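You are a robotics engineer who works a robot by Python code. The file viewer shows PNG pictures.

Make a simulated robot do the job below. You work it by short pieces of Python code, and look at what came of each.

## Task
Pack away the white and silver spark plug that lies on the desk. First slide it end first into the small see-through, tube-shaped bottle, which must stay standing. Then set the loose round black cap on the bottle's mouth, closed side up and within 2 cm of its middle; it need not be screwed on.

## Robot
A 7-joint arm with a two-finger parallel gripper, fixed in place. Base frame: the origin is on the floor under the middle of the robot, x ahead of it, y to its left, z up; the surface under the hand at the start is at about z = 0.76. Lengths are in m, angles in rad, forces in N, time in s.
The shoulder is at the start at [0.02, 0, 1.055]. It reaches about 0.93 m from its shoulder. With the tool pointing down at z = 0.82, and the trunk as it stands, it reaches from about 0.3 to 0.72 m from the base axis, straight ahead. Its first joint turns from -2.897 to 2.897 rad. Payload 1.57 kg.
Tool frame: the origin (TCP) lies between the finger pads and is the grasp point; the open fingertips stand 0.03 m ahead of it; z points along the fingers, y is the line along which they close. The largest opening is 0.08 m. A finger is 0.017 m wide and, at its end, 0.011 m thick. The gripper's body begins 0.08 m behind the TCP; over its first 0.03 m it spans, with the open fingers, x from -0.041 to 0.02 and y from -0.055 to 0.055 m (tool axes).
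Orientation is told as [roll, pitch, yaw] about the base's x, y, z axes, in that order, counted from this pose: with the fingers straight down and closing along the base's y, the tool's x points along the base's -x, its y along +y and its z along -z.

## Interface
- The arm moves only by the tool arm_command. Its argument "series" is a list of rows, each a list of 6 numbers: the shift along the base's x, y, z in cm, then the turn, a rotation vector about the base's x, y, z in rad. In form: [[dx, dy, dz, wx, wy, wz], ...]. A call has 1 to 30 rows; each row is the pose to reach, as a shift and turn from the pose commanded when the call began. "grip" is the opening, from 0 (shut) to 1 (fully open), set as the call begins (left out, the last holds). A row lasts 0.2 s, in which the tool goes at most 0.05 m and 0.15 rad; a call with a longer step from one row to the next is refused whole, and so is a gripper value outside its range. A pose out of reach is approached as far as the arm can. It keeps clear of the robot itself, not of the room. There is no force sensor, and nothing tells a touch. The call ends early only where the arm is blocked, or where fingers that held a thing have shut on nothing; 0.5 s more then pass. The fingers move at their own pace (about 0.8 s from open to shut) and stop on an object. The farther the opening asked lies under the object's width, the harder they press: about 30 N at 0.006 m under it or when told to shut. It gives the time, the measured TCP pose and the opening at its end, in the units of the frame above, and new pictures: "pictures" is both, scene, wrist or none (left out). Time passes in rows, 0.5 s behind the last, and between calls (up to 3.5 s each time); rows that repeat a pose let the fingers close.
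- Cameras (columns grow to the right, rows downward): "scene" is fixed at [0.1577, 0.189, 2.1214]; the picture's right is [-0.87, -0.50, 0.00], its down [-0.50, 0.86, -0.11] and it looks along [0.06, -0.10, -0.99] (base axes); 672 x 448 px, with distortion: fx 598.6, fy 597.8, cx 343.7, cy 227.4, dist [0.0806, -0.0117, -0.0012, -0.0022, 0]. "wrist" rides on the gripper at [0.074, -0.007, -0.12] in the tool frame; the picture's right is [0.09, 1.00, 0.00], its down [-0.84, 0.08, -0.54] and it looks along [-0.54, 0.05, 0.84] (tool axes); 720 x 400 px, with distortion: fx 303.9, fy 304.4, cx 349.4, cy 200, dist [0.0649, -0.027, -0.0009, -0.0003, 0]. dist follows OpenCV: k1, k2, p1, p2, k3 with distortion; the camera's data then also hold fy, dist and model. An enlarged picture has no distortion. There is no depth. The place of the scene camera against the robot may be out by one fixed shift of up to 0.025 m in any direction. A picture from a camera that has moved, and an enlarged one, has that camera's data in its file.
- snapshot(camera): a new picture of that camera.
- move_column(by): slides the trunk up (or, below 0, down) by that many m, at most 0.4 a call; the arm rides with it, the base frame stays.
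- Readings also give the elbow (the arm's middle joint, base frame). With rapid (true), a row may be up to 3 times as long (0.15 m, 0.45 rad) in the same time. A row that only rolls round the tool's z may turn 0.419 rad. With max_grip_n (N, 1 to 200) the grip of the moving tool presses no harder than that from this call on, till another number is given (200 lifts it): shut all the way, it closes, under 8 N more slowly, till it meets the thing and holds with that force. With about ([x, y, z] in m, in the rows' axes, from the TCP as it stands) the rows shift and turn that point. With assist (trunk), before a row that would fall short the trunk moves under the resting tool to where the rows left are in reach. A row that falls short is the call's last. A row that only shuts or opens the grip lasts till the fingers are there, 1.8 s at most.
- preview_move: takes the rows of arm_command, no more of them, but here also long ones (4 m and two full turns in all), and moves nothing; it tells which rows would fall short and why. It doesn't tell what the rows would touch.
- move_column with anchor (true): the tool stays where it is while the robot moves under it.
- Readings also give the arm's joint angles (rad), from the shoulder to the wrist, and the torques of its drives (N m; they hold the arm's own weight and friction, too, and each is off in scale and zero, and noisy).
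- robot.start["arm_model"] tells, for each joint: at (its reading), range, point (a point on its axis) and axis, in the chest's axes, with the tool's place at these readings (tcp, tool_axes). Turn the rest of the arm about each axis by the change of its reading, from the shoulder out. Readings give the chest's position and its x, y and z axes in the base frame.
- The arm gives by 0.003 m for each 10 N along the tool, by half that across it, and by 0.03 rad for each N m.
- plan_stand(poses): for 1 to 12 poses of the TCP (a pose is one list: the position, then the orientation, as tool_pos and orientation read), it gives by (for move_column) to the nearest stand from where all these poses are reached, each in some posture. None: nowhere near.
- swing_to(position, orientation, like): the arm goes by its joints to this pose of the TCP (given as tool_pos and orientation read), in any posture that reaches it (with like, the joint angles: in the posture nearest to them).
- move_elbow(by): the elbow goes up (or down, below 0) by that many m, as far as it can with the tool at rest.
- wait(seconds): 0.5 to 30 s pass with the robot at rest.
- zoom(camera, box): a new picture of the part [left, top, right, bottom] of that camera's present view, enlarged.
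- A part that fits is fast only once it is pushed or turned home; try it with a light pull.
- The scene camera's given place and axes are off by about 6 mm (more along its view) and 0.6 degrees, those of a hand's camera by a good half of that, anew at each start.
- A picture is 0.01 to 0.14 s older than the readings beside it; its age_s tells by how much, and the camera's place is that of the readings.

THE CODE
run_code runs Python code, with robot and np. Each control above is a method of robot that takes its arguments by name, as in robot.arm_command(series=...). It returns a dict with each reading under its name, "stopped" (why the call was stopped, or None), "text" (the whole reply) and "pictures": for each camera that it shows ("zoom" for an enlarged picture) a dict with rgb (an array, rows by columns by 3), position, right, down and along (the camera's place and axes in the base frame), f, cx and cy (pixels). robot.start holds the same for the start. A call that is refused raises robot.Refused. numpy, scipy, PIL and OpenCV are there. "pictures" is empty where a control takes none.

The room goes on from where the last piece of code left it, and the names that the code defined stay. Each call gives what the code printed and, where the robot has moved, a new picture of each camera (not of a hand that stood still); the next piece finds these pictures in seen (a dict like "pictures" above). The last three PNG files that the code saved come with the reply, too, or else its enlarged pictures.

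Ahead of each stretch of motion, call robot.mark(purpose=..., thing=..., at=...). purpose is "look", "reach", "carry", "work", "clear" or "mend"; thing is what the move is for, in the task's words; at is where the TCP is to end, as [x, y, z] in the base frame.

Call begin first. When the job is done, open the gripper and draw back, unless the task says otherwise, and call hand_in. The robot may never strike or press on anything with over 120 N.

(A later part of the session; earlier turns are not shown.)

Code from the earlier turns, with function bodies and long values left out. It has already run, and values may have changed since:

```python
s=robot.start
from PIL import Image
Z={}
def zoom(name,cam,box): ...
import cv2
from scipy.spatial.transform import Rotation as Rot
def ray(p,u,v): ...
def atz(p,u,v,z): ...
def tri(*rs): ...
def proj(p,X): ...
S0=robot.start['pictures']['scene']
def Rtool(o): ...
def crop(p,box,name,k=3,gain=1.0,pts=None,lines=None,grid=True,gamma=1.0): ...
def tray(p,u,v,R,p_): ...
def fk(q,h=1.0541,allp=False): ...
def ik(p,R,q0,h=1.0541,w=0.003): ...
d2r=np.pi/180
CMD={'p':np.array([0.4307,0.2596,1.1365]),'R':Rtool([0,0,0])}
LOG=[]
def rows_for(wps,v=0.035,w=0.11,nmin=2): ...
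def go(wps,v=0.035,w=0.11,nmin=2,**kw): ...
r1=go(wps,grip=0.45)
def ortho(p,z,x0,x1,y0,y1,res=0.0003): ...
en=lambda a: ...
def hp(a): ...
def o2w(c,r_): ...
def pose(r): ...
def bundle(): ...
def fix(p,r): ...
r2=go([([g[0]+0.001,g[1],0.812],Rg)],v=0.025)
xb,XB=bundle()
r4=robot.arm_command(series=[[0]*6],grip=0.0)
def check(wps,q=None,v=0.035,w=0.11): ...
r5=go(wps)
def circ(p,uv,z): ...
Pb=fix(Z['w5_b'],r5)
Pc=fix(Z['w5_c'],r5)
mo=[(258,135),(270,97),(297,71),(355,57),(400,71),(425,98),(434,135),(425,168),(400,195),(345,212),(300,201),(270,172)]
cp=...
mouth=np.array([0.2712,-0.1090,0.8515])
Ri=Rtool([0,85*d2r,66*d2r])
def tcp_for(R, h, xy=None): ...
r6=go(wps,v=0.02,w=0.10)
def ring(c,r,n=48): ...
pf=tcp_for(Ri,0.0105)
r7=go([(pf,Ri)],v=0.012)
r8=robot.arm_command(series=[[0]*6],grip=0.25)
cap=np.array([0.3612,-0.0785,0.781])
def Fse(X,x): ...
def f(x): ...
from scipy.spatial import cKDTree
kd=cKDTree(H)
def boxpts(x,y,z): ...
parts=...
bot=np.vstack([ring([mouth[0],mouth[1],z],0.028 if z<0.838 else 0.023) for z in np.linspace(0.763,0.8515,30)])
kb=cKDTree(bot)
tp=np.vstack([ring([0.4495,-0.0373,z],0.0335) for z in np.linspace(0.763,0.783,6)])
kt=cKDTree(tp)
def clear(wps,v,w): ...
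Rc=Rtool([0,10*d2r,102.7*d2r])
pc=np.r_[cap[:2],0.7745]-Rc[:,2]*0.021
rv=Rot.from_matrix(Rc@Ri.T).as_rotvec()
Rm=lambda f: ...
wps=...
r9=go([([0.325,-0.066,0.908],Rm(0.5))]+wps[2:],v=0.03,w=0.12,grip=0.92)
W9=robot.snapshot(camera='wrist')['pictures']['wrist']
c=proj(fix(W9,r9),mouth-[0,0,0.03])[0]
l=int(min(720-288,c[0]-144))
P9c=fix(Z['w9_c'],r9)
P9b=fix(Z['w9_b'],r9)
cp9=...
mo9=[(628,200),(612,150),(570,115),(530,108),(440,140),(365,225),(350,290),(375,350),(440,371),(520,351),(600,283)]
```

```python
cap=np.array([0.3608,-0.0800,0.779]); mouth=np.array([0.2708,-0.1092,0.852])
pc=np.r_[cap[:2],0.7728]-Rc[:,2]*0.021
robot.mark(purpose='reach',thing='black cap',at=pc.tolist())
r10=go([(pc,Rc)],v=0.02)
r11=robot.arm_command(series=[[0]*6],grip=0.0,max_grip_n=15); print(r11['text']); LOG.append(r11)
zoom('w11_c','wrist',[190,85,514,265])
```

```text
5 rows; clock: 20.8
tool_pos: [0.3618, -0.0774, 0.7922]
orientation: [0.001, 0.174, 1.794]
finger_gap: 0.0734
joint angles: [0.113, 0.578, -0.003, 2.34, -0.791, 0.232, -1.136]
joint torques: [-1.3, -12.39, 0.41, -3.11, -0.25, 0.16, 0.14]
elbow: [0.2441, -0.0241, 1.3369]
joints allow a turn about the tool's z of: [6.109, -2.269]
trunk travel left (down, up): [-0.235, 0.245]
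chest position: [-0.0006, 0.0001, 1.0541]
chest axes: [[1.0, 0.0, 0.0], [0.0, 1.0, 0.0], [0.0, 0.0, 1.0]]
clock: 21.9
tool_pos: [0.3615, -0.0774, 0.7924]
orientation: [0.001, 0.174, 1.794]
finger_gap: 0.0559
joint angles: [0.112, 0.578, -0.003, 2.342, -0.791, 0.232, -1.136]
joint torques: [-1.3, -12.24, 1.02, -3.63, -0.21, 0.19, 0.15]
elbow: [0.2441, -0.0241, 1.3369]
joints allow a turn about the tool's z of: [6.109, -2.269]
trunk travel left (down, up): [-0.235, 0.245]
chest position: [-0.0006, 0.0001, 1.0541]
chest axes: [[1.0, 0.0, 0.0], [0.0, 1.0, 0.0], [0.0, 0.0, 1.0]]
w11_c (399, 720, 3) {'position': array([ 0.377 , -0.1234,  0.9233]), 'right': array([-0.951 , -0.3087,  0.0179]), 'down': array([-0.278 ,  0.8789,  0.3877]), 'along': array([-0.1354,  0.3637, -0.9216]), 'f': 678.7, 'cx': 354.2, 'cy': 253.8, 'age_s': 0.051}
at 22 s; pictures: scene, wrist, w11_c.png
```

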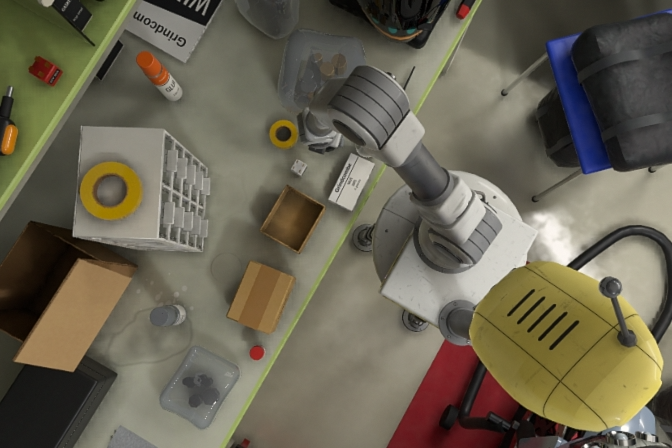

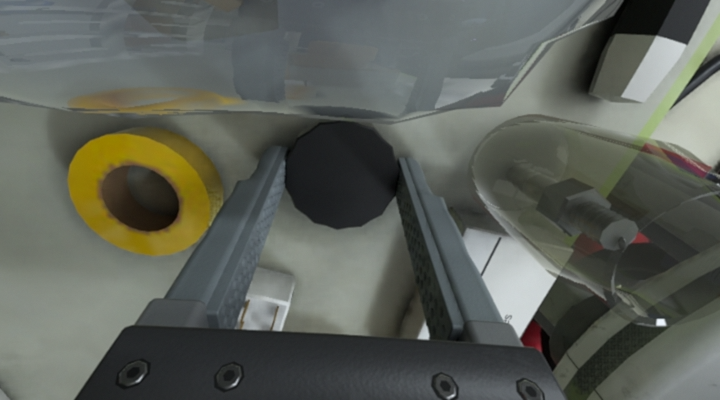

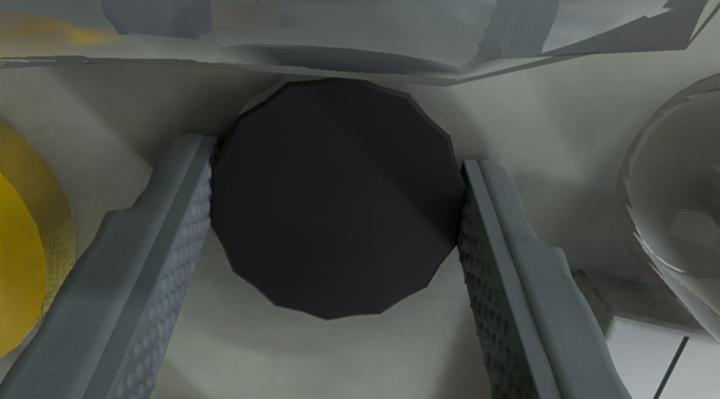

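```python
P11=fix(Z['w11_c'],r11); R11,p11=pose(r11)
cp11=[(351,78),(409,95),(449,137),(465,193),(457,245),(427,288),(381,314),(328,320),(275,305),(233,271),(211,223),(213,168),(239,118),(289,84)]
for z in (0.777,0.779,0.781): print(z,circ(P11,cp11,z))
cc_=circ(P11,cp11,0.779); ct=R11.T@(np.r_[cc_[:2],0.779]-p11); print('cap top in tool',ct)
Rp=Rtool([0,10*d2r,52*d2r])
def cap_tcp(R,top,xy=None): return np.r_[mouth[:2] if xy is None else xy,top]-R@ct
wps=[(pc+[-0.002,0.008,0.03],Rc),(pc+[-0.006,0.010,0.10],Rtool([0,10*d2r,98*d2r])),([0.315,-0.085,0.915],Rtool([0,10*d2r,72*d2r])),(cap_tcp(Rp,0.893),Rp),(cap_tcp(Rp,0.875),Rp)]
parts['cap']=np.vstack([(ring(np.r_[cc_[:2],z],0.029)-p11)@R11 for z in (0.762,0.779)])
parts['f+'][:,1]-=0.009; parts['f-'][:,1]+=0.009
clear(wps,0.025,0.12); check(wps+[(cap_tcp(Rp,0.853),Rp)],v=0.025,w=0.12)
```

```text
0.777 [ 0.3595 -0.0777  0.0288  0.0002]
0.779 [ 0.3597 -0.0784  0.0284  0.0002]
0.781 [ 0.3599 -0.079   0.028   0.0002]
cap top in tool [-0.0018  0.0019  0.0133]
[ 0.359 -0.074  0.801] bag 0.017 bottle 0.023 tape 0.021
[ 0.358 -0.069  0.818] bag 0.019 bottle 0.023 tape 0.021
[ 0.357 -0.068  0.844] bag 0.020 bottle 0.022 tape 0.038
[ 0.356 -0.067  0.872] bag 0.021 bottle 0.023 tape 0.063
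[ 0.354 -0.066  0.892] bag 0.025 bottle 0.029 tape 0.083
[ 0.35  -0.068  0.901] bag 0.030 bottle 0.031 tape 0.093
[ 0.341 -0.072  0.908] bag 0.031 bottle 0.033 tape 0.103
[ 0.329 -0.078  0.913] bag 0.031 bottle 0.033 tape 0.115
[ 0.317 -0.084  0.915] bag 0.030 bottle 0.033 tape 0.126
[ 0.302 -0.092  0.914] bag 0.028 bottle 0.033 tape 0.138
[ 0.284 -0.103  0.912] bag 0.031 bottle 0.030 tape 0.153
[ 0.273 -0.11   0.908] bag 0.034 bottle 0.026 tape 0.160
[ 0.273 -0.11   0.896] bag 0.030 bottle 0.015 tape 0.154
[ 0.273 -0.11   0.888] bag 0.026 bottle 0.008 tape 0.150
[ 0.36  -0.074  0.801] [ 0.13  0.55  0.03  2.35 -0.77  0.26 -1.16] 0.0 wrist [ 0.351 -0.036  1.022] 0.237 body 0.178
[ 0.358 -0.069  0.818] [ 0.17  0.49  0.08  2.36 -0.72  0.31 -1.2 ] 0.0 wrist [ 0.35  -0.031  1.04 ] 0.235 body 0.176
[ 0.357 -0.068  0.844] [ 0.23  0.42  0.15  2.36 -0.64  0.39 -1.27] 0.0 wrist [ 0.349 -0.029  1.065] 0.235 body 0.176
[ 0.356 -0.067  0.871] [ 0.27  0.34  0.21  2.35 -0.55  0.47 -1.35] 0.0 wrist [ 0.349 -0.028  1.093] 0.235 body 0.175
[ 0.354 -0.066  0.891] [ 0.3   0.28  0.23  2.35 -0.48  0.53 -1.38] 0.0 wrist [ 0.349 -0.028  1.113] 0.234 body 0.175
[ 0.35  -0.068  0.9  ] [ 0.3   0.26  0.23  2.34 -0.44  0.56 -1.35] 0.0 wrist [ 0.347 -0.029  1.122] 0.236 body 0.177
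[ 0.341 -0.072  0.907] [ 0.3   0.23  0.22  2.35 -0.41  0.59 -1.29] 0.0 wrist [ 0.342 -0.033  1.129] 0.242 body 0.185
[ 0.33  -0.077  0.913] [ 0.31  0.2   0.2   2.37 -0.37  0.62 -1.21] 0.0 wrist [ 0.336 -0.039  1.134] 0.251 body 0.197
[ 0.318 -0.084  0.915] [ 0.32  0.18  0.18  2.38 -0.35  0.64 -1.13] 0.0 wrist [ 0.329 -0.046  1.136] 0.261 body 0.211
[ 0.303 -0.092  0.914] [ 0.33  0.16  0.15  2.41 -0.33  0.64 -1.06] 0.0 wrist [ 0.319 -0.056  1.136] 0.274 body 0.23
[ 0.285 -0.102  0.912] [ 0.35  0.15  0.12  2.44 -0.31  0.63 -0.98] 0.0 wrist [ 0.306 -0.069  1.134] 0.293 body 0.255
[ 0.273 -0.109  0.908] [ 0.36  0.15  0.09  2.46 -0.3   0.62 -0.93] 0.0 wrist [ 0.297 -0.078  1.13 ] 0.305 body 0.272
[ 0.273 -0.11   0.89 ] [ 0.35  0.2   0.08  2.48 -0.34  0.56 -0.89] 0.0 wrist [ 0.297 -0.079  1.112] 0.306 body 0.274
[ 0.273 -0.11   0.873] [ 0.34  0.25  0.06  2.49 -0.38  0.5  -0.84] 0.0 wrist [ 0.297 -0.079  1.094] 0.306 body 0.274
[ 0.273 -0.11   0.866] [ 0.33  0.28  0.05  2.49 -0.39  0.48 -0.83] 0.0 wrist [ 0.297 -0.079  1.088] 0.306 body 0.274
every row is in reach
at 22 s; pictures: scene, wrist
```

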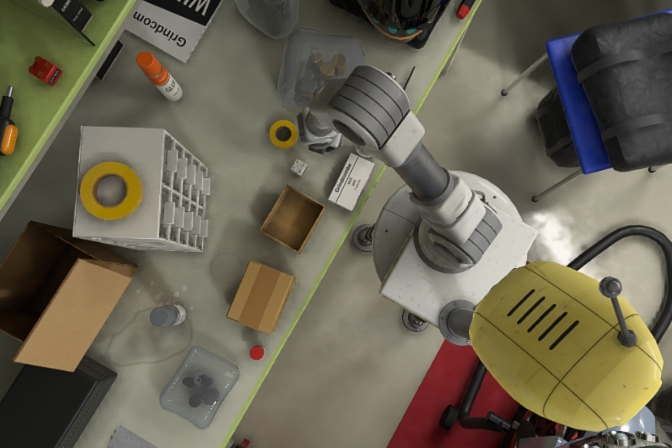

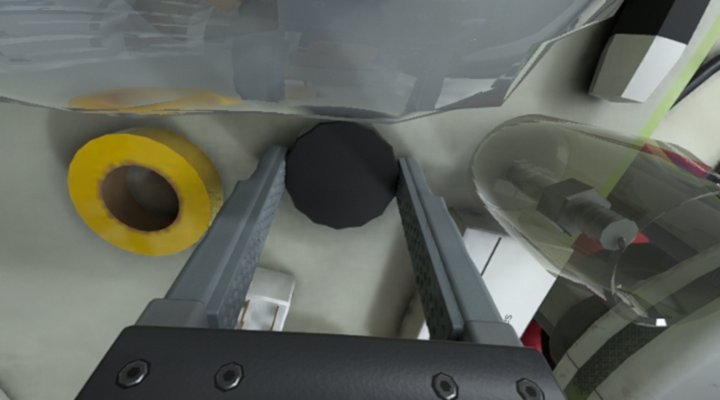

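```python
o,d1=tray(P11,217,137,R11,p11); o,d2=tray(P11,464,160,R11,p11)
t=np.linalg.lstsq(np.c_[-d1,d2],np.array([0,0.0559+0.0016,0]),rcond=None)[0]; fm=o+(d1*t[0]+d2*t[1])/2; print('finger mid',fm,'cam',o)
for nm,r in [('w_top',s),('w1_top',r1),('w2_top',r2),('w4_p',r4),('w5_b',r5),('w6',r6),('w7',r7),('w8',r8),('w9_b',r9),('w11_c',r11)]:
    R,p=pose(r); pk,Rk=fk(np.array(r['joint angles']))
    print(nm,R.T@(Z[nm]['position']-p),Rk.T@(Z[nm]['position']-pk),p-pk)
```

```text
finger mid [0.0062 0.0019 0.0271] cam [ 0.0711 -0.0011 -0.1183]
w_top [ 0.0728 -0.0061 -0.121 ] [ 0.0724 -0.0065 -0.1215] [ 0.0006 -0.0004  0.0006]
w1_top [ 0.0724 -0.0073 -0.1197] [ 0.0724 -0.0075 -0.1214] [ 0.0002 -0.0004  0.0016]
w2_top [ 0.0712 -0.0068 -0.1216] [ 0.0726 -0.0074 -0.1218] [-0.0005 -0.0015  0.0002]
w4_p [ 0.0737 -0.0075 -0.1191] [ 0.0733 -0.0073 -0.1199] [0.0001 0.0002 0.0007]
w5_b [ 0.0732 -0.0063 -0.1218] [ 0.0733 -0.0063 -0.122 ] [0.     0.0001 0.0002]
w6 [ 0.0737 -0.0076 -0.1207] [ 0.0741 -0.0068 -0.1211] [-0.0005  0.0004  0.0007]
w7 [ 0.0745 -0.0076 -0.1234] [ 0.075  -0.0069 -0.1219] [-0.0014 -0.0011  0.0005]
w8 [ 0.0742 -0.0074 -0.1236] [ 0.0753 -0.0068 -0.1217] [-0.0014 -0.0012  0.0006]
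w9_b [ 0.0734 -0.0066 -0.1207] [ 0.0739 -0.0079 -0.1219] [0.0014 0.     0.0012]
w11_c [ 0.0702 -0.0048 -0.1206] [ 0.0718 -0.0064 -0.1214] [ 0.0019 -0.0009  0.0011]
at 22 s; pictures: none, as the robot has not moved
```

```python
ct=ct+np.array([0.008,0,0.0273])-fm; camt=o+np.array([0.008,0,0.0273])-fm; print(ct,camt)
AXT=np.mean([fk(np.array(r['joint angles']))[1].T@np.array([Z[nm][k] for k in('right','down','along')]).T for nm,r in [('w_top',s),('w1_top',r1),('w2_top',r2),('w4_p',r4),('w5_b',r5),('w6',r6),('w7',r7),('w9_b',r9),('w11_c',r11)]],0)
def fix2(p,r):
    t,R=fk(np.array(r['joint angles'])); q=dict(p); q['position']=t+R@camt
    A=R@Rot.from_rotvec(xb[3:6]).as_matrix()@AXT
    q['right'],q['down'],q['along']=A.T; return q
for z in (0.850,0.852,0.854): print(z,circ(fix2(Z['w5_b'],r5),mo,z),circ(fix2(Z['w9_b'],r9),mo9,z))
for r,nm,uv in [(r6,'z6',(370,124)),(r7,'z7',(356,164))]:
    t,R=fk(np.array(r['joint angles'])); e_=t+R@np.array([0.0058,0,0.021]); print('scene',atz(Z['z_bottle'],408,196,0.852)+e_-atz(Z[nm],*uv,e_[2]))
for r,nm,uv in [(r6,'w6',(347,322)),(r7,'w7',(360,207.5))]:
    P=fix2(Z[nm],r); a1=atz(P,*uv,0.852); d=a1-P['position']; d[2]=0; print('near rim',a1+0.0226*d/np.linalg.norm(d))
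for z in (0.777,0.779,0.781): print(z,circ(fix2(Z['w5_c'],r5),cp,z),circ(fix2(Z['w9_c'],r9),cp9,z),circ(fix2(Z['w11_c'],r11),cp11,z))
print(fk(np.array(r11['joint angles']))[0]-CMD['p'])
```

```text
[0.0001 0.0001 0.0135] [ 0.0729 -0.003  -0.1181]
0.85 [ 0.2716 -0.1095  0.0229  0.0001] [ 0.2683 -0.1086  0.0222  0.0005]
0.852 [ 0.272  -0.1083  0.0227  0.0001] [ 0.2702 -0.1089  0.0218  0.0005]
0.854 [ 0.2724 -0.1072  0.0225  0.0001] [ 0.272  -0.1091  0.0214  0.0005]
scene [ 0.2715 -0.107   0.852 ]
scene [ 0.2714 -0.1074  0.852 ]
near rim [ 0.269  -0.1061  0.852 ]
near rim [ 0.269  -0.1057  0.852 ]
0.777 [ 0.362  -0.0798  0.029   0.0001] [ 0.359  -0.0787  0.0286  0.0002] [ 0.36   -0.0783  0.0287  0.0002]
0.779 [ 0.3617 -0.0791  0.0288  0.0001] [ 0.3592 -0.0792  0.0283  0.0002] [ 0.3602 -0.079   0.0283  0.0002]
0.781 [ 0.3614 -0.0784  0.0286  0.0001] [ 0.3593 -0.0797  0.028   0.0002] [ 0.3604 -0.0797  0.0279  0.0002]
[-0.0004 -0.0001 -0.0022]
at 22 s; pictures: none, as the robot has not moved
```

```python
mouth=np.array([0.2710,-0.1080,0.852])
wps=[(pc+[-0.002,0.008,0.03],Rc),(pc+[-0.006,0.010,0.10],Rtool([0,10*d2r,98*d2r])),([0.315,-0.085,0.915],Rtool([0,10*d2r,72*d2r])),(cap_tcp(Rp,0.894),Rp),(cap_tcp(Rp,0.875),Rp)]
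robot.mark(purpose='carry',thing='black cap',at=cap_tcp(Rp,0.855).tolist())
r12=go(wps,v=0.022,w=0.12)
print(fk(np.array(r12['joint angles']))[0]-CMD['p'])
zoom('z12','scene',[310,103,422,178])
zoom('w12','wrist',[190,70,514,250])
P=fix2(Z['w12'],r12); t12,R12=fk(np.array(r12['joint angles']))
crop(P,(170,20,520,380),'c1',2.5,1.6,pts=np.vstack([proj(P,ring(t12+R12@ct,0.0285)),proj(P,ring([mouth[0],mouth[1],0.764],0.027))]))
```

```text
15 rows; clock: 25.3
tool_pos: [0.2722, -0.1055, 0.8874]
orientation: [-0.001, 0.173, 0.908]
finger_gap: 0.0562
joint angles: [0.363, 0.202, 0.105, 2.487, -0.354, 0.548, -0.857]
joint torques: [-1.54, -7.75, 0.91, -4.43, -0.34, 0.2, 0.16]
elbow: [0.1199, -0.0331, 1.4011]
joints allow a turn about the tool's z of: [5.411, -2.967]
trunk travel left (down, up): [-0.235, 0.245]
chest position: [-0.0006, 0.0001, 1.0541]
chest axes: [[1.0, 0.0, -0.0001], [0.0, 1.0, 0.0], [0.0001, 0.0, 1.0]]
[-0.0007  0.0007 -0.0005]
z12 (448, 672, 3) {'position': array([0.1577, 0.189 , 2.1214]), 'right': array([-0.8659, -0.5001,  0.    ]), 'down': array([-0.497 ,  0.8605, -0.1118]), 'along': array([ 0.0559, -0.0968, -0.9937]), 'f': 3590.3, 'cx': 202.5, 'cy': 744.0, 'age_s': 0.067}
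w12 (399, 720, 3) {'position': array([ 0.2454, -0.1509,  1.0191]), 'right': array([-0.8406,  0.5414,  0.0163]), 'down': array([0.504 , 0.7707, 0.3899]), 'along': array([ 0.1985,  0.336 , -0.9207]), 'f': 680.2, 'cx': 354.2, 'cy': 286.9, 'age_s': 0.052}
at 25 s; pictures: scene, wrist, z12.png, w12.png, c1.png
```

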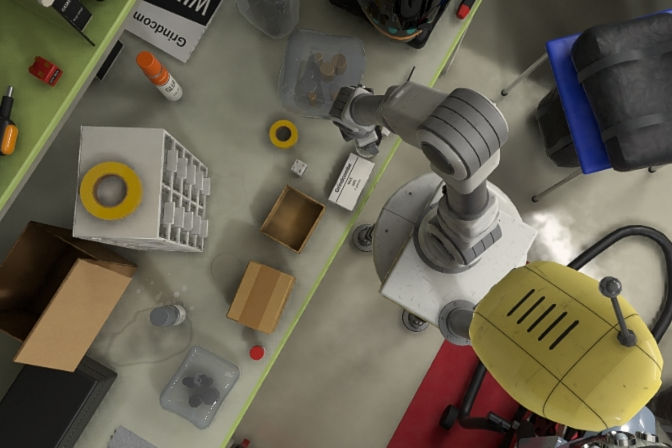

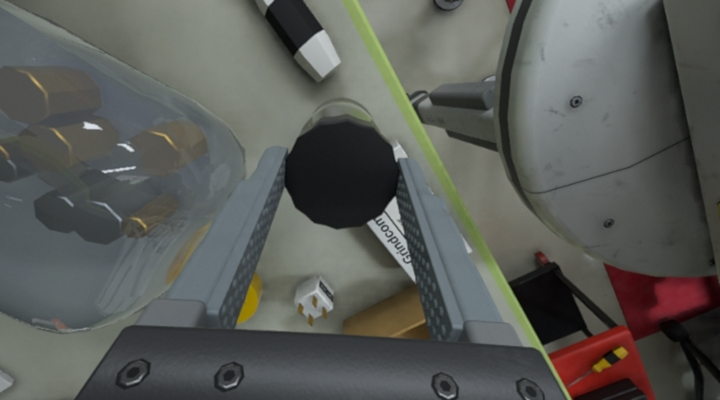

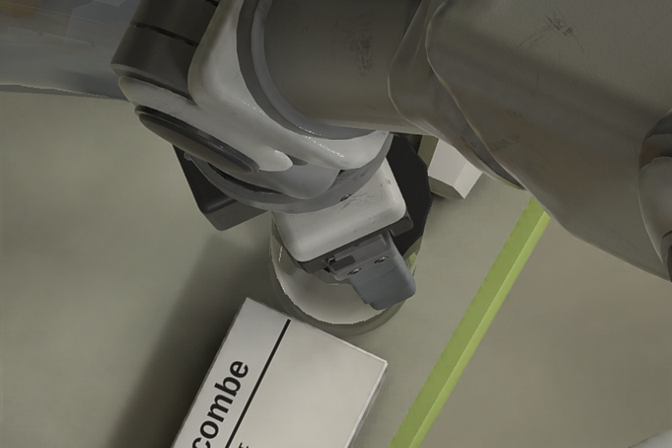

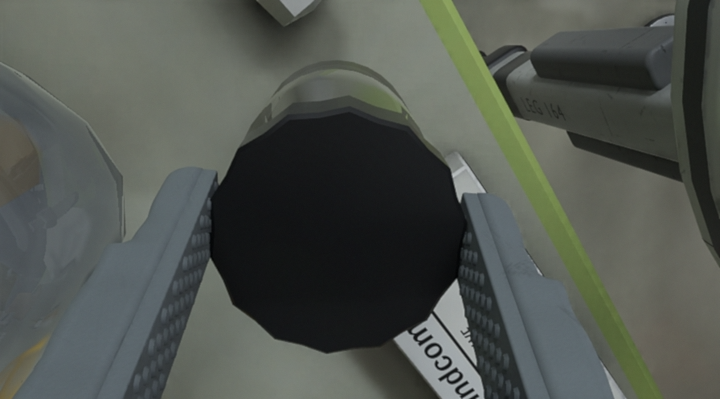

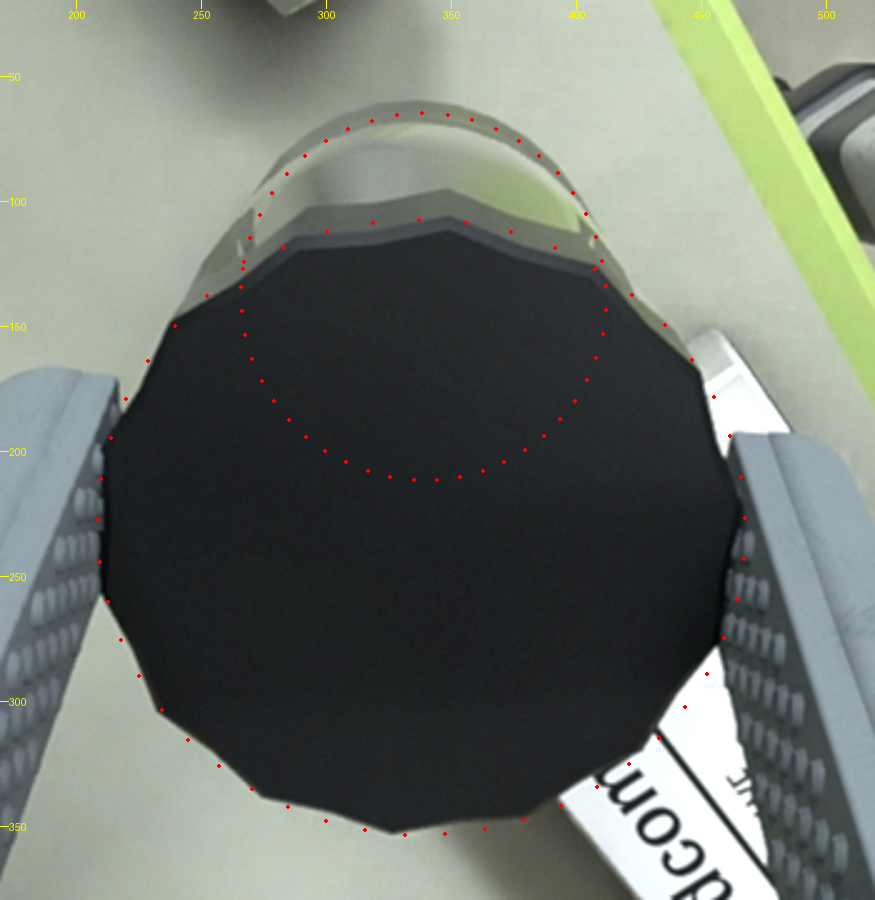

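```python
xy=mouth[:2]+[0.0005,-0.0013]
r13=go([(cap_tcp(Rp,0.8605,xy),Rp)],v=0.006)
print(fk(np.array(r13['joint angles']))[0]-CMD['p'])
zoom('z13','scene',[310,103,422,178])
zoom('w13','wrist',[190,70,514,250])
P=fix2(Z['w13'],r13); t12,R12=fk(np.array(r13['joint angles'])); print(t12+R12@ct)
crop(P,(170,20,520,380),'c1',2.5,1.6,pts=np.vstack([proj(P,ring(t12+R12@ct,0.0285)),proj(P,ring([mouth[0],mouth[1],0.764],0.027))]))
```

```text
5 rows; clock: 26.5
tool_pos: [0.2724, -0.1075, 0.8742]
orientation: [-0.003, 0.172, 0.91]
finger_gap: 0.0562
joint angles: [0.354, 0.251, 0.089, 2.489, -0.387, 0.501, -0.827]
joint torques: [-1.72, -7.94, 0.69, -4.9, -0.34, 0.15, 0.18]
elbow: [0.1356, -0.0393, 1.3992]
joints allow a turn about the tool's z of: [5.411, -2.967]
trunk travel left (down, up): [-0.235, 0.245]
chest position: [-0.0006, 0.0001, 1.0541]
chest axes: [[1.0, 0.0, 0.0], [0.0, 1.0, 0.0], [0.0, 0.0, 1.0]]
[-0.0003 -0.0001 -0.0004]
z13 (448, 672, 3) {'position': array([0.1577, 0.189 , 2.1214]), 'right': array([-0.8659, -0.5001,  0.    ]), 'down': array([-0.497 ,  0.8605, -0.1118]), 'along': array([ 0.0559, -0.0968, -0.9937]), 'f': 3590.3, 'cx': 202.5, 'cy': 744.0, 'age_s': 0.062}
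w13 (399, 720, 3) {'position': array([ 0.246 , -0.1523,  1.0055]), 'right': array([-0.8413,  0.5402,  0.0147]), 'down': array([0.5026, 0.7722, 0.3888]), 'along': array([ 0.1987,  0.3345, -0.9212]), 'f': 680.2, 'cx': 354.2, 'cy': 286.9, 'age_s': 0.046}
[ 0.2712 -0.1094  0.8601]
at 26 s; pictures: scene, wrist, z13.png, w13.png, c1.png
```

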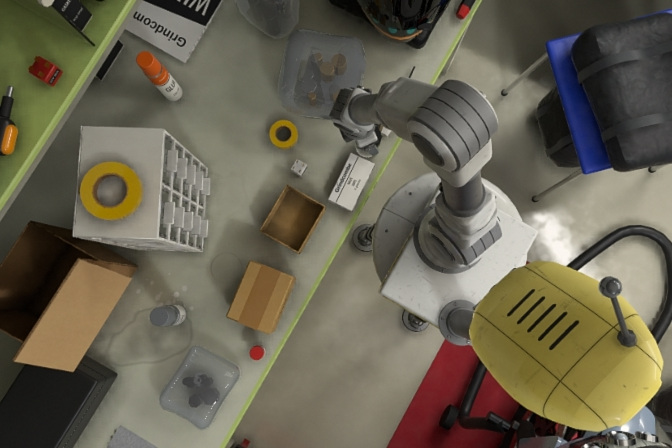

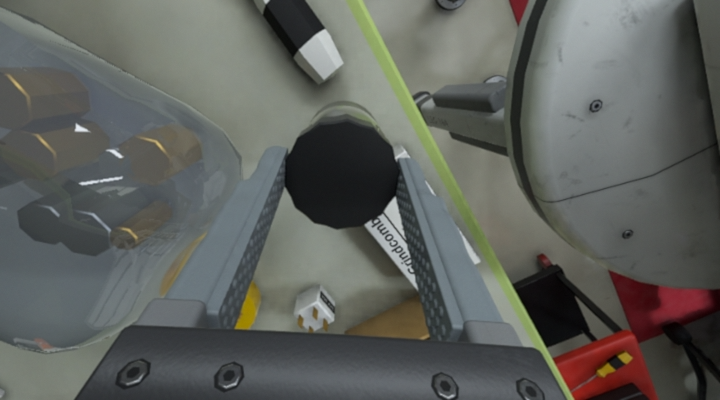

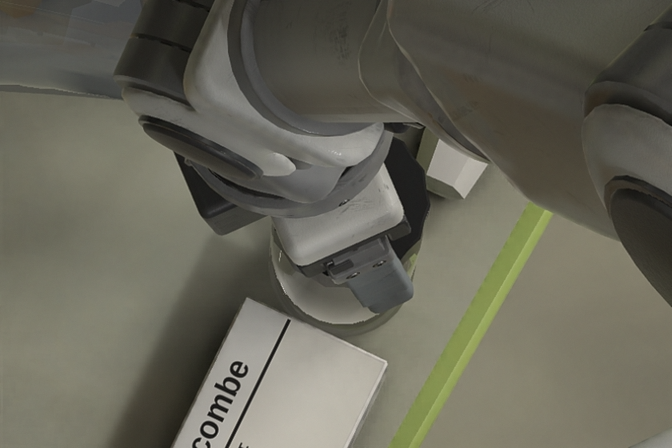

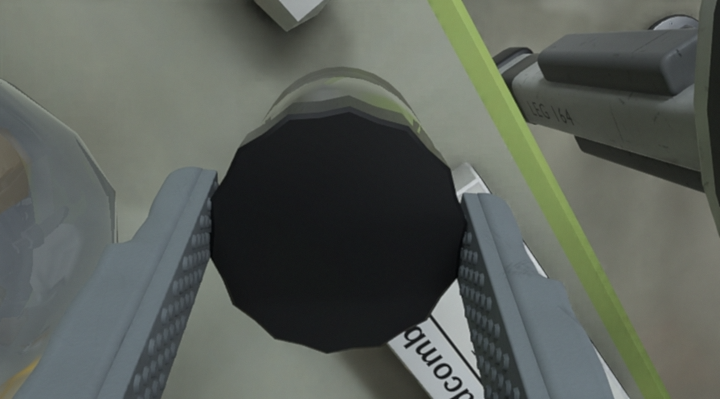

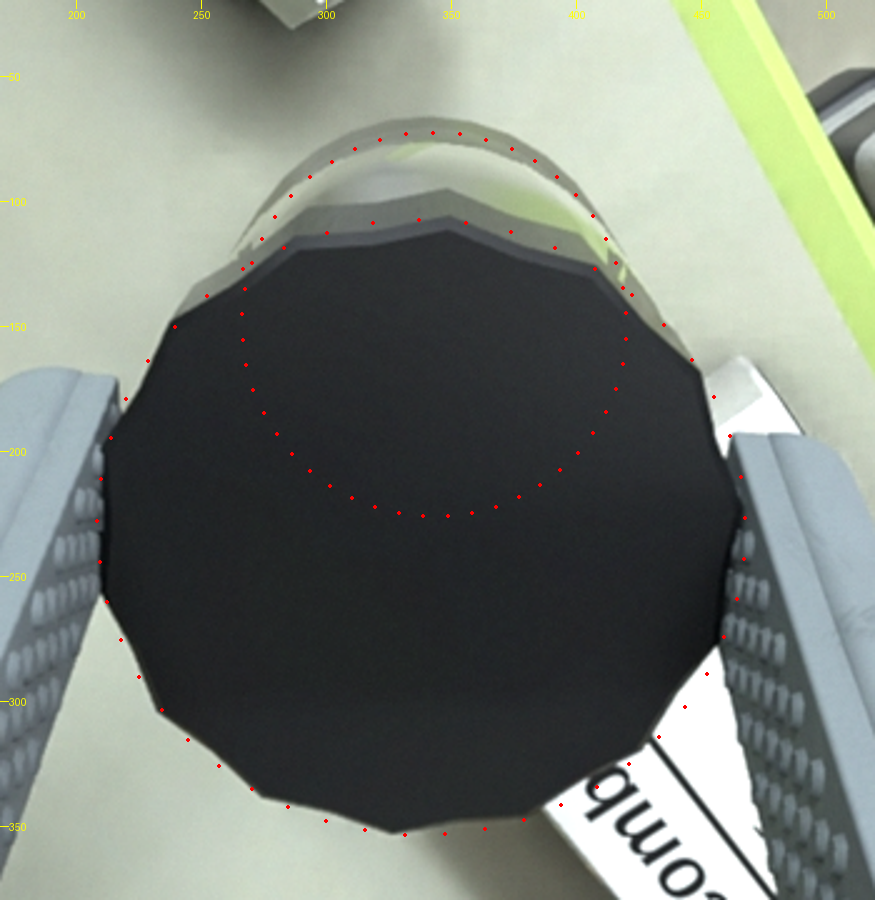

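```python
r14=go([(cap_tcp(Rp,0.8545,xy),Rp)],v=0.005)
print(fk(np.array(r14['joint angles']))[0]-CMD['p'])
zoom('z14','scene',[310,103,422,178])
zoom('w14','wrist',[190,70,514,250])
P=fix2(Z['w14'],r14); t12,R12=fk(np.array(r14['joint angles'])); print(t12+R12@ct)
crop(P,(170,20,520,380),'c1',2.5,1.6,pts=np.vstack([proj(P,ring(t12+R12@ct,0.0285)),proj(P,ring([mouth[0],mouth[1],0.764],0.027))]))
```

```text
4 rows; clock: 27.4
tool_pos: [0.2718, -0.1088, 0.8701]
orientation: [-0.003, 0.174, 0.907]
finger_gap: 0.0562
joint angles: [0.349, 0.267, 0.082, 2.492, -0.401, 0.483, -0.813]
joint torques: [-1.74, -7.36, 0.66, -4.7, -0.33, 0.17, 0.17]
elbow: [0.1426, -0.0427, 1.3954]
joints allow a turn about the tool's z of: [5.411, -2.967]
trunk travel left (down, up): [-0.235, 0.245]
chest position: [-0.0007, 0.0001, 1.0541]
chest axes: [[1.0, 0.0, 0.0001], [0.0, 1.0, 0.0], [-0.0001, 0.0, 1.0]]
[-0.0007 -0.0005  0.0005]
z14 (448, 672, 3) {'position': array([0.1577, 0.189 , 2.1214]), 'right': array([-0.8659, -0.5001,  0.    ]), 'down': array([-0.497 ,  0.8605, -0.1118]), 'along': array([ 0.0559, -0.0968, -0.9937]), 'f': 3590.3, 'cx': 202.5, 'cy': 744.0, 'age_s': 0.074}
w14 (399, 720, 3) {'position': array([ 0.2461, -0.1533,  1.0005]), 'right': array([-0.8412,  0.5407,  0.0149]), 'down': array([0.5032, 0.7721, 0.3881]), 'along': array([ 0.1984,  0.334 , -0.9214]), 'f': 680.2, 'cx': 354.2, 'cy': 286.9, 'age_s': 0.024}
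[ 0.2708 -0.1098  0.855 ]
at 27 s; pictures: scene, wrist, z14.png, w14.png, c1.png
```

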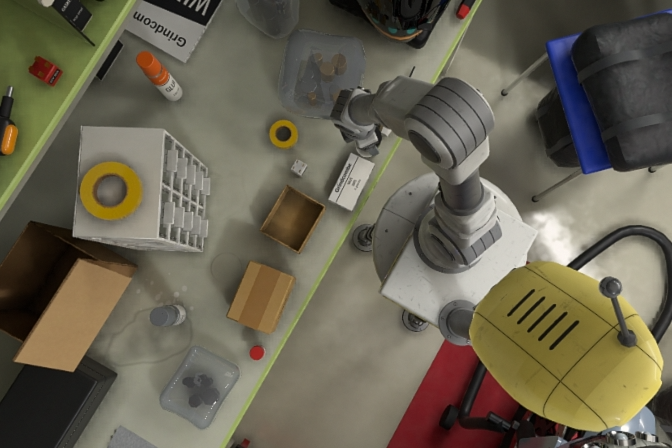

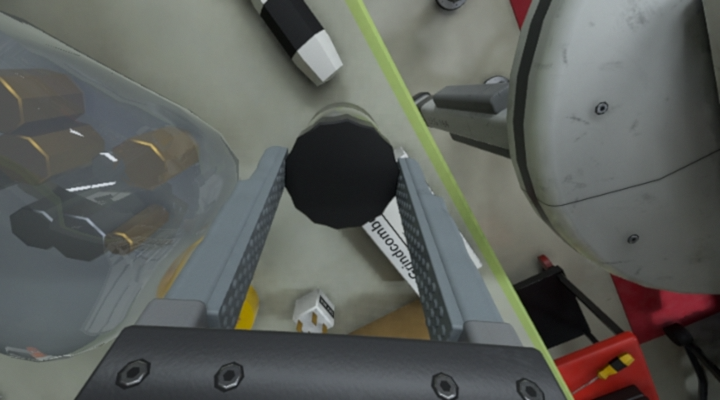

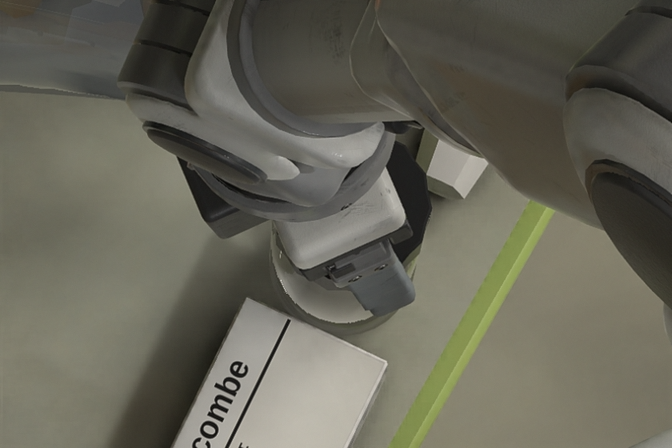

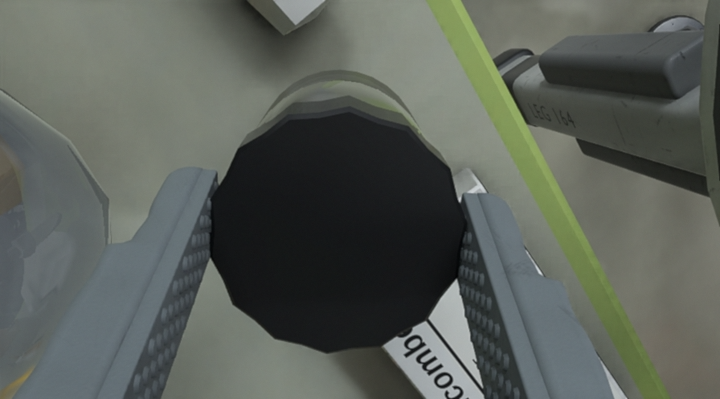

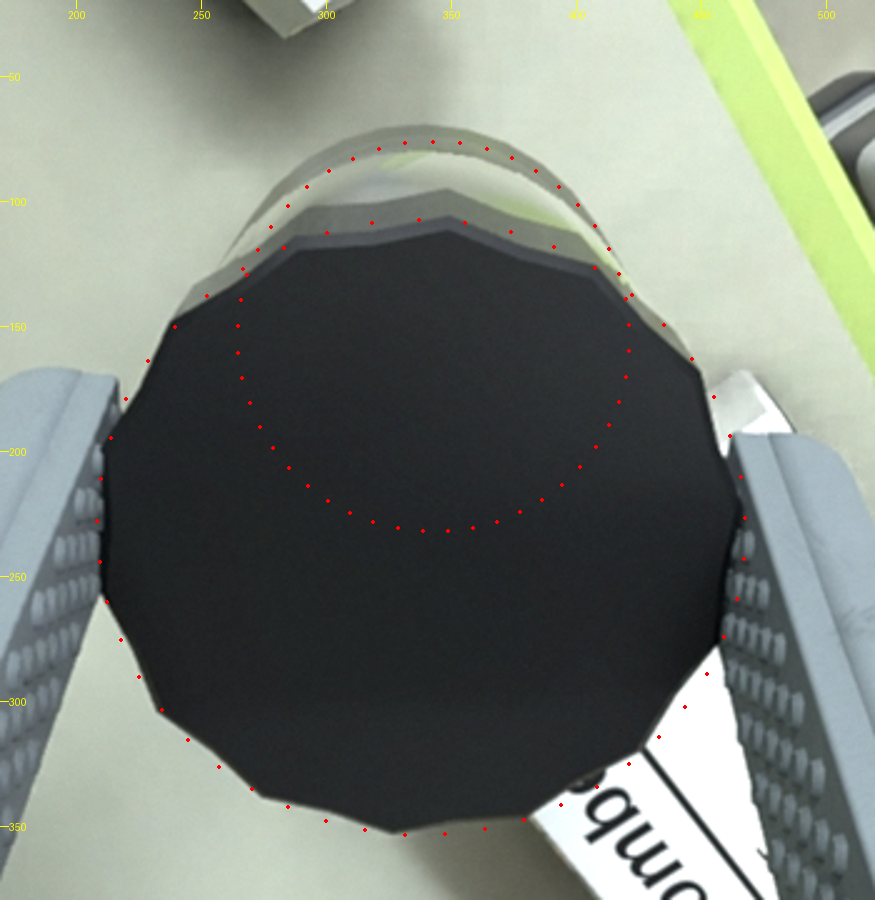

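```python
robot.mark(purpose='clear',thing='black cap',at=[0.36,-0.11,0.975])
r15=robot.arm_command(series=[[0]*6],grip=1.0); print(r15['finger_gap'],r15['stopped'])
zoom('w15','wrist',[190,70,514,250])
assert r15['finger_gap']>0.07
r16=go([(CMD['p']+[0.003,0.003,0.05],Rp),([0.31,-0.107,0.96],Rp),([0.36,-0.11,0.975],Rp)],v=0.028)
W16=robot.snapshot(camera='wrist')['pictures']['wrist']
c=proj(fix2(W16,r16),mouth-[0,0,0.035])[0]; print(c)
t=int(max(0,c[1]-60)); zoom('w16','wrist',[int(c[0]-108),t,int(c[0]+108),t+120])
zoom('z16','scene',[310,103,422,178])
```

```text
0.0794 None
w15 (399, 720, 3) {'position': array([ 0.2469, -0.1508,  0.9997]), 'right': array([-0.8408,  0.5411,  0.0155]), 'down': array([0.5037, 0.7715, 0.3887]), 'along': array([ 0.1984,  0.3347, -0.9212]), 'f': 680.2, 'cx': 354.2, 'cy': 286.9, 'age_s': 0.054}
8 rows; clock: 30.3
tool_pos: [0.3611, -0.1106, 0.9745]
orientation: [0.0, 0.175, 0.909]
finger_gap: 0.0799
joint angles: [0.349, 0.188, 0.147, 2.131, -0.234, 0.916, -0.962]
joint torques: [-1.35, -9.47, 0.8, -6.37, -0.37, 0.13, 0.18]
elbow: [0.1152, -0.03, 1.4008]
joints allow a turn about the tool's z of: [4.014, -2.094]
trunk travel left (down, up): [-0.235, 0.245]
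chest position: [-0.0007, 0.0001, 1.0541]
chest axes: [[1.0, 0.0, 0.0001], [0.0, 1.0, 0.0], [-0.0001, 0.0, 1.0]]
[431.6357  76.1963]
w16 (399, 720, 3) {'position': array([ 0.335 , -0.154 ,  1.1061]), 'right': array([-0.8405,  0.5416,  0.016 ]), 'down': array([0.5047, 0.7717, 0.3869]), 'along': array([ 0.1972,  0.3332, -0.922 ]), 'f': 1031.4, 'cx': 89.9, 'cy': 610.3, 'age_s': 0.027}
z16 (448, 672, 3) {'position': array([0.1577, 0.189 , 2.1214]), 'right': array([-0.8659, -0.5001,  0.    ]), 'down': array([-0.497 ,  0.8605, -0.1118]), 'along': array([ 0.0559, -0.0968, -0.9937]), 'f': 3590.3, 'cx': 202.5, 'cy': 744.0, 'age_s': 0.11}
at 30 s; pictures: scene, wrist, w15.png, w16.png, z16.png
```

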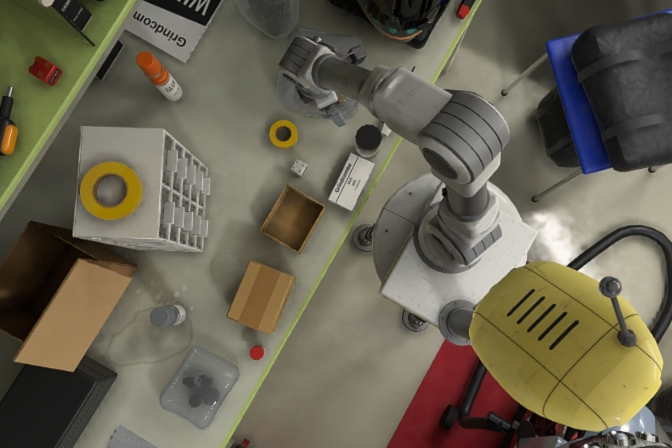

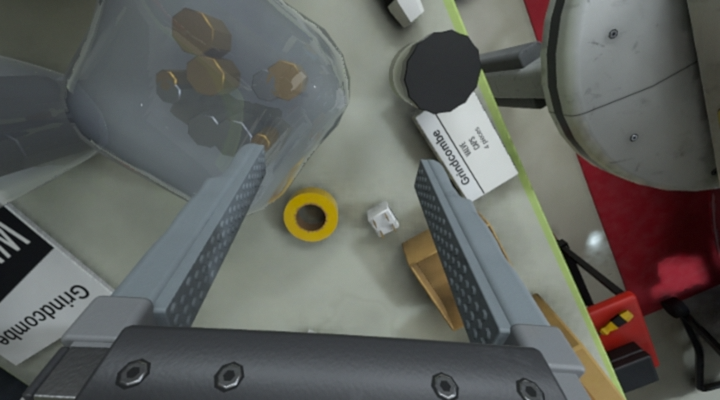

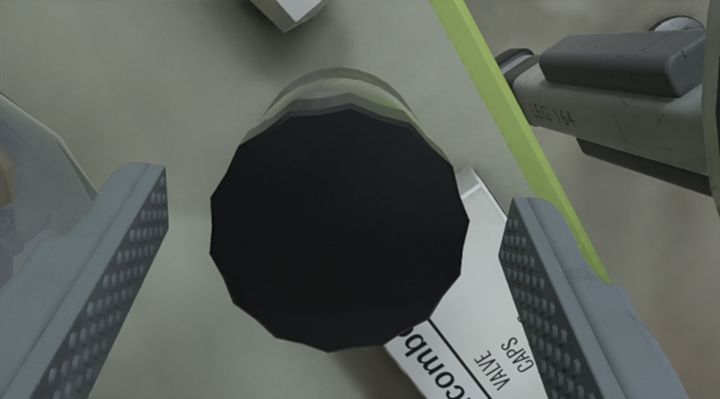

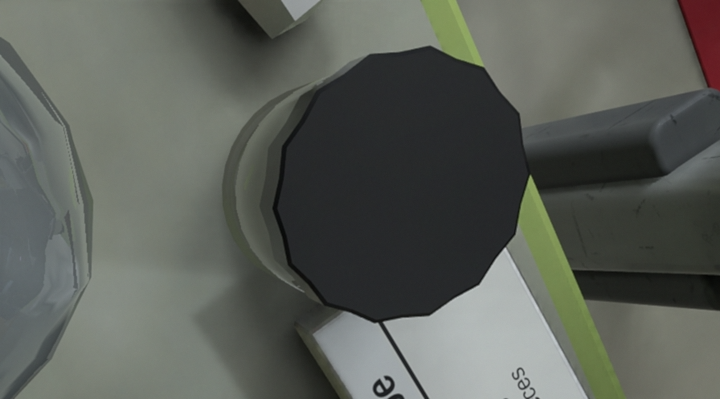

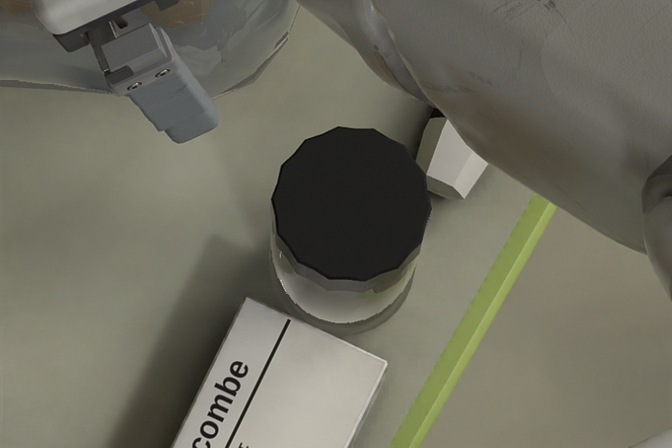

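```python
c16=circ(Z['z16'],[(338,126),(375,128),(407,146),(427,176),(432,209),(421,241),(398,268),(364,282),(329,280),(297,263),(276,235),(271,200),(281,166),(305,140)],0.856)
print('cap',c16,'mouth',atz(Z['z_bottle'],408,196,0.852))
print('wrist',circ(fix2(Z['w16'],r16),[(430,45),(484,67),(519,114),(529,174),(515,235),(479,285),(429,315),(375,321),(325,304),(289,264),(274,208),(283,146),(317,91),(370,54)],0.856))
S1=robot.snapshot(camera='scene')['pictures']['scene']
Image.fromarray(np.clip(np.abs(S1['rgb'].astype(int)-S0['rgb'])*3,0,255).astype(np.uint8)).resize((1344,896)).save('diff.png')
```

```text
cap [ 0.2805 -0.131   0.0291  0.0002] mouth [ 0.2811 -0.1301  0.852 ]
wrist [ 0.2718 -0.111   0.0285  0.0001]
at 30 s; pictures: diff.png
```

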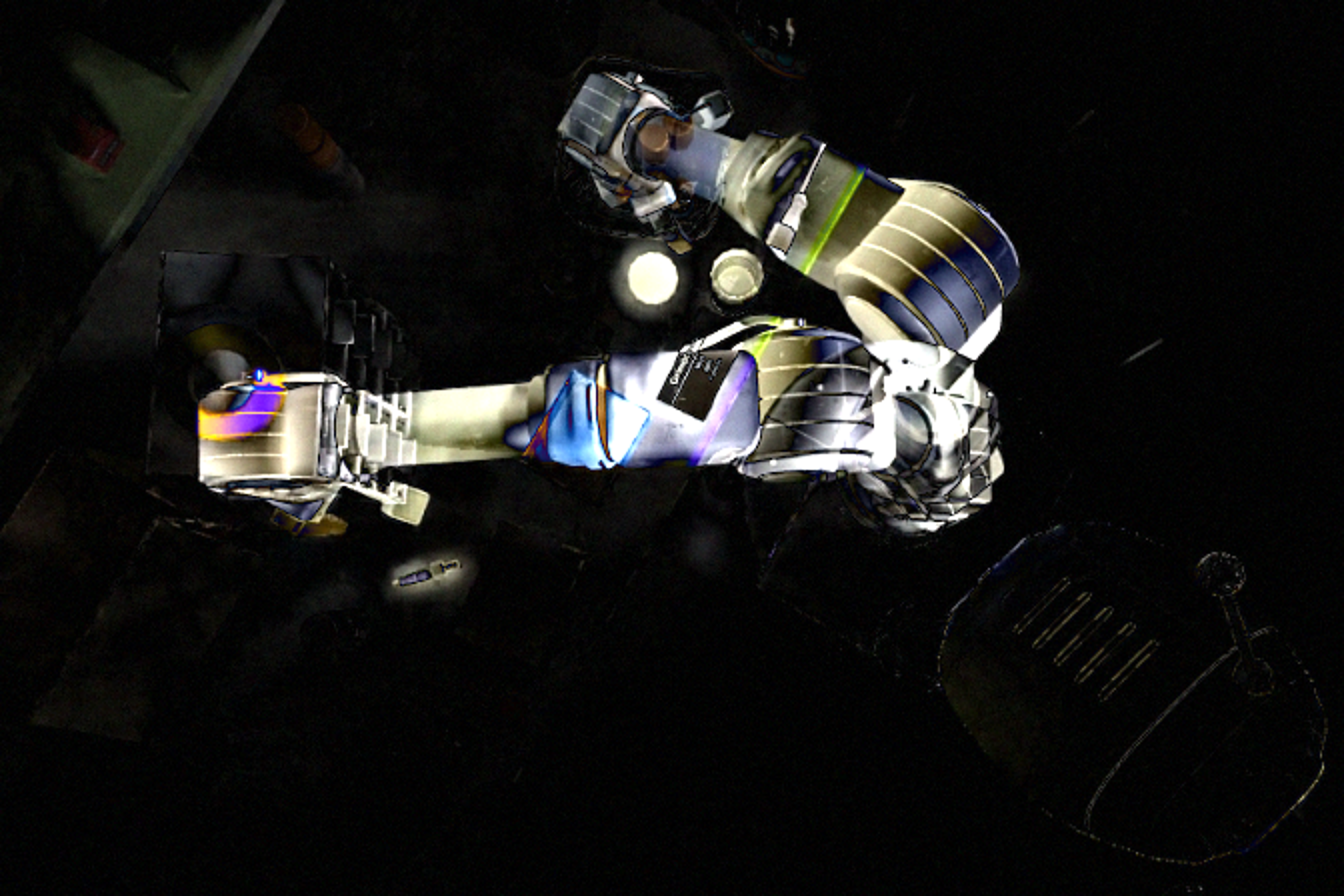

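```python
def og(p,box): return ortho(p,0.82,*box,res=0.0004)
zoom('z17','scene',[224,80,448,230])
a0=Z['z_a']['rgb'];a1=Z['z17']['rgb']
Image.fromarray(np.vstack([a0[0:150,140:440],a1[0:150,140:440]])).resize((1200,1200),Image.BICUBIC).save('c1.png')
def shift(a,b,box,m=6):
    l,t,r,bm=box; A=hp(a)[t:bm,l:r]; B=hp(b)[t-m:bm+m,l-m:r+m]
    c=cv2.resize(cv2.matchTemplate(B,A,cv2.TM_CCOEFF_NORMED),None,fx=10,fy=10,interpolation=cv2.INTER_CUBIC); iy,ix=np.unravel_index(c.argmax(),c.shape)
    return (ix+.5)/10-.5-m,(iy+.5)/10-.5-m,c.max()
print('px of 0.74 mm',shift(a0,a1,(150,45,215,105)),shift(a0,a1,(375,75,425,125)))
```

```text
z17 (448, 672, 3) {'position': array([0.1577, 0.189 , 2.1214]), 'right': array([-0.8659, -0.5001,  0.    ]), 'down': array([-0.497 ,  0.8605, -0.1118]), 'along': array([ 0.0559, -0.0968, -0.9937]), 'f': 1796.2, 'cx': 358.5, 'cy': 440.1, 'age_s': 0.11}
px of 0.74 mm (np.float64(-1.1500000000000004), np.float64(-1.6500000000000004), np.float32(0.96120286)) (np.float64(-1.75), np.float64(-2.55), np.float32(0.81428105))
at 30 s; pictures: z17.png, c1.png
```

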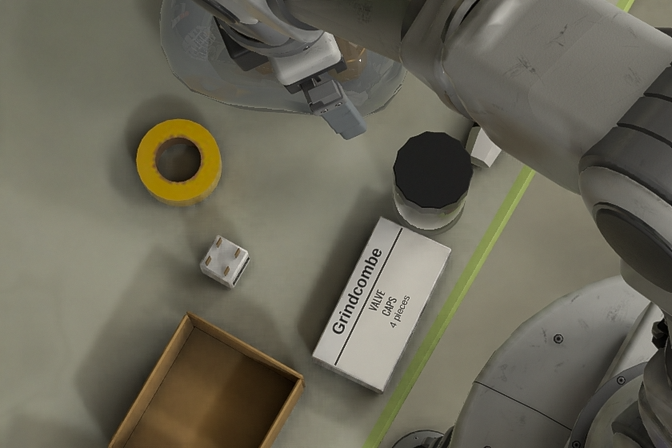

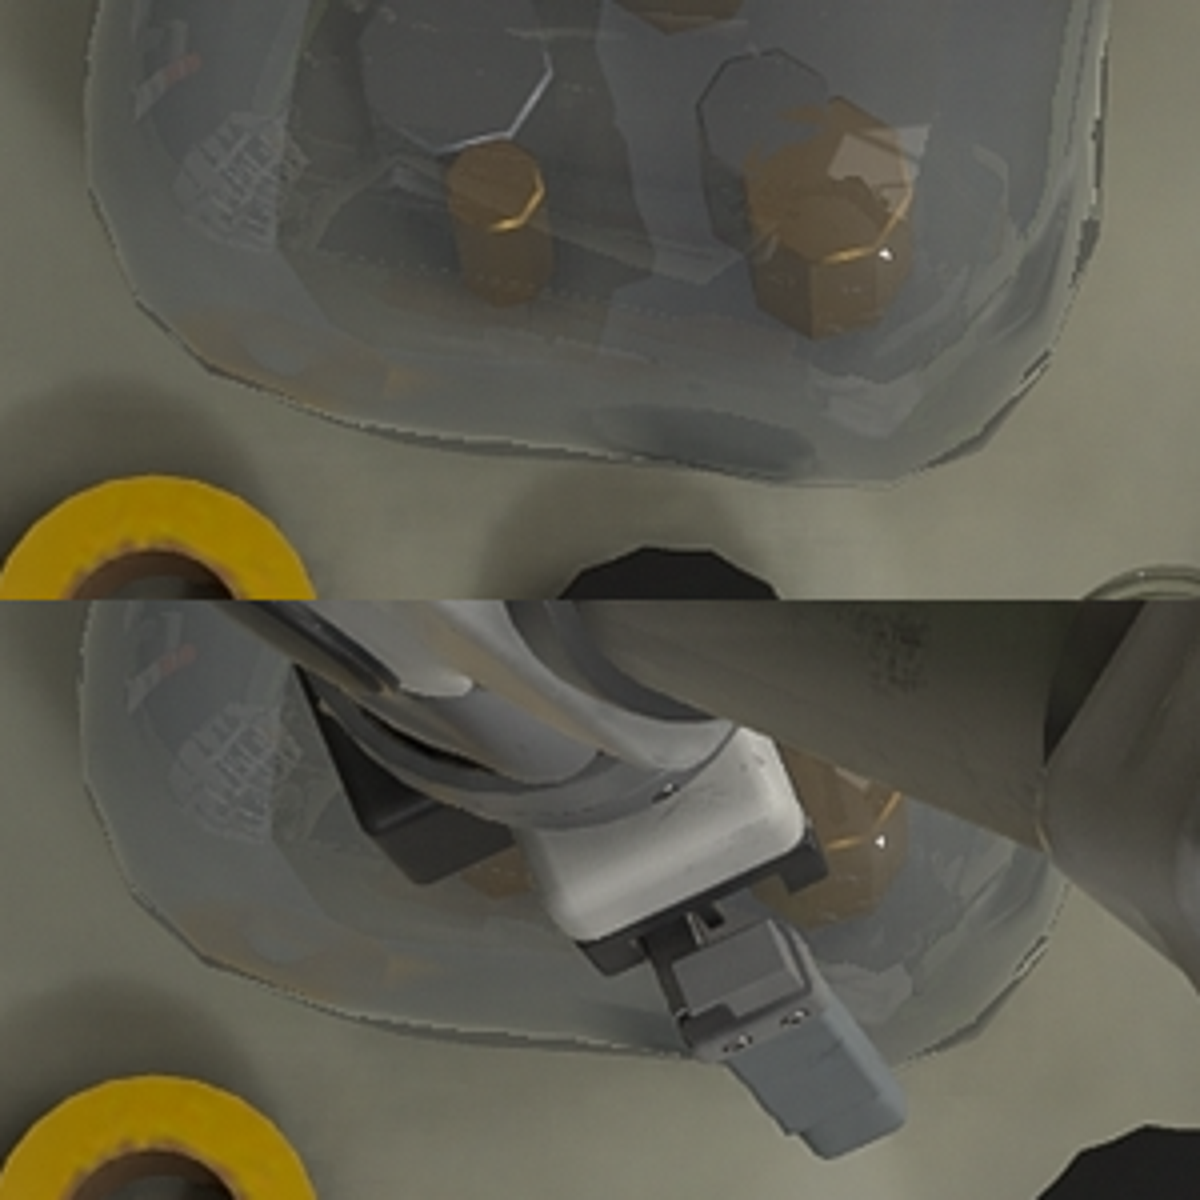

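Request:
hand_in()

```text
Handed in.
```

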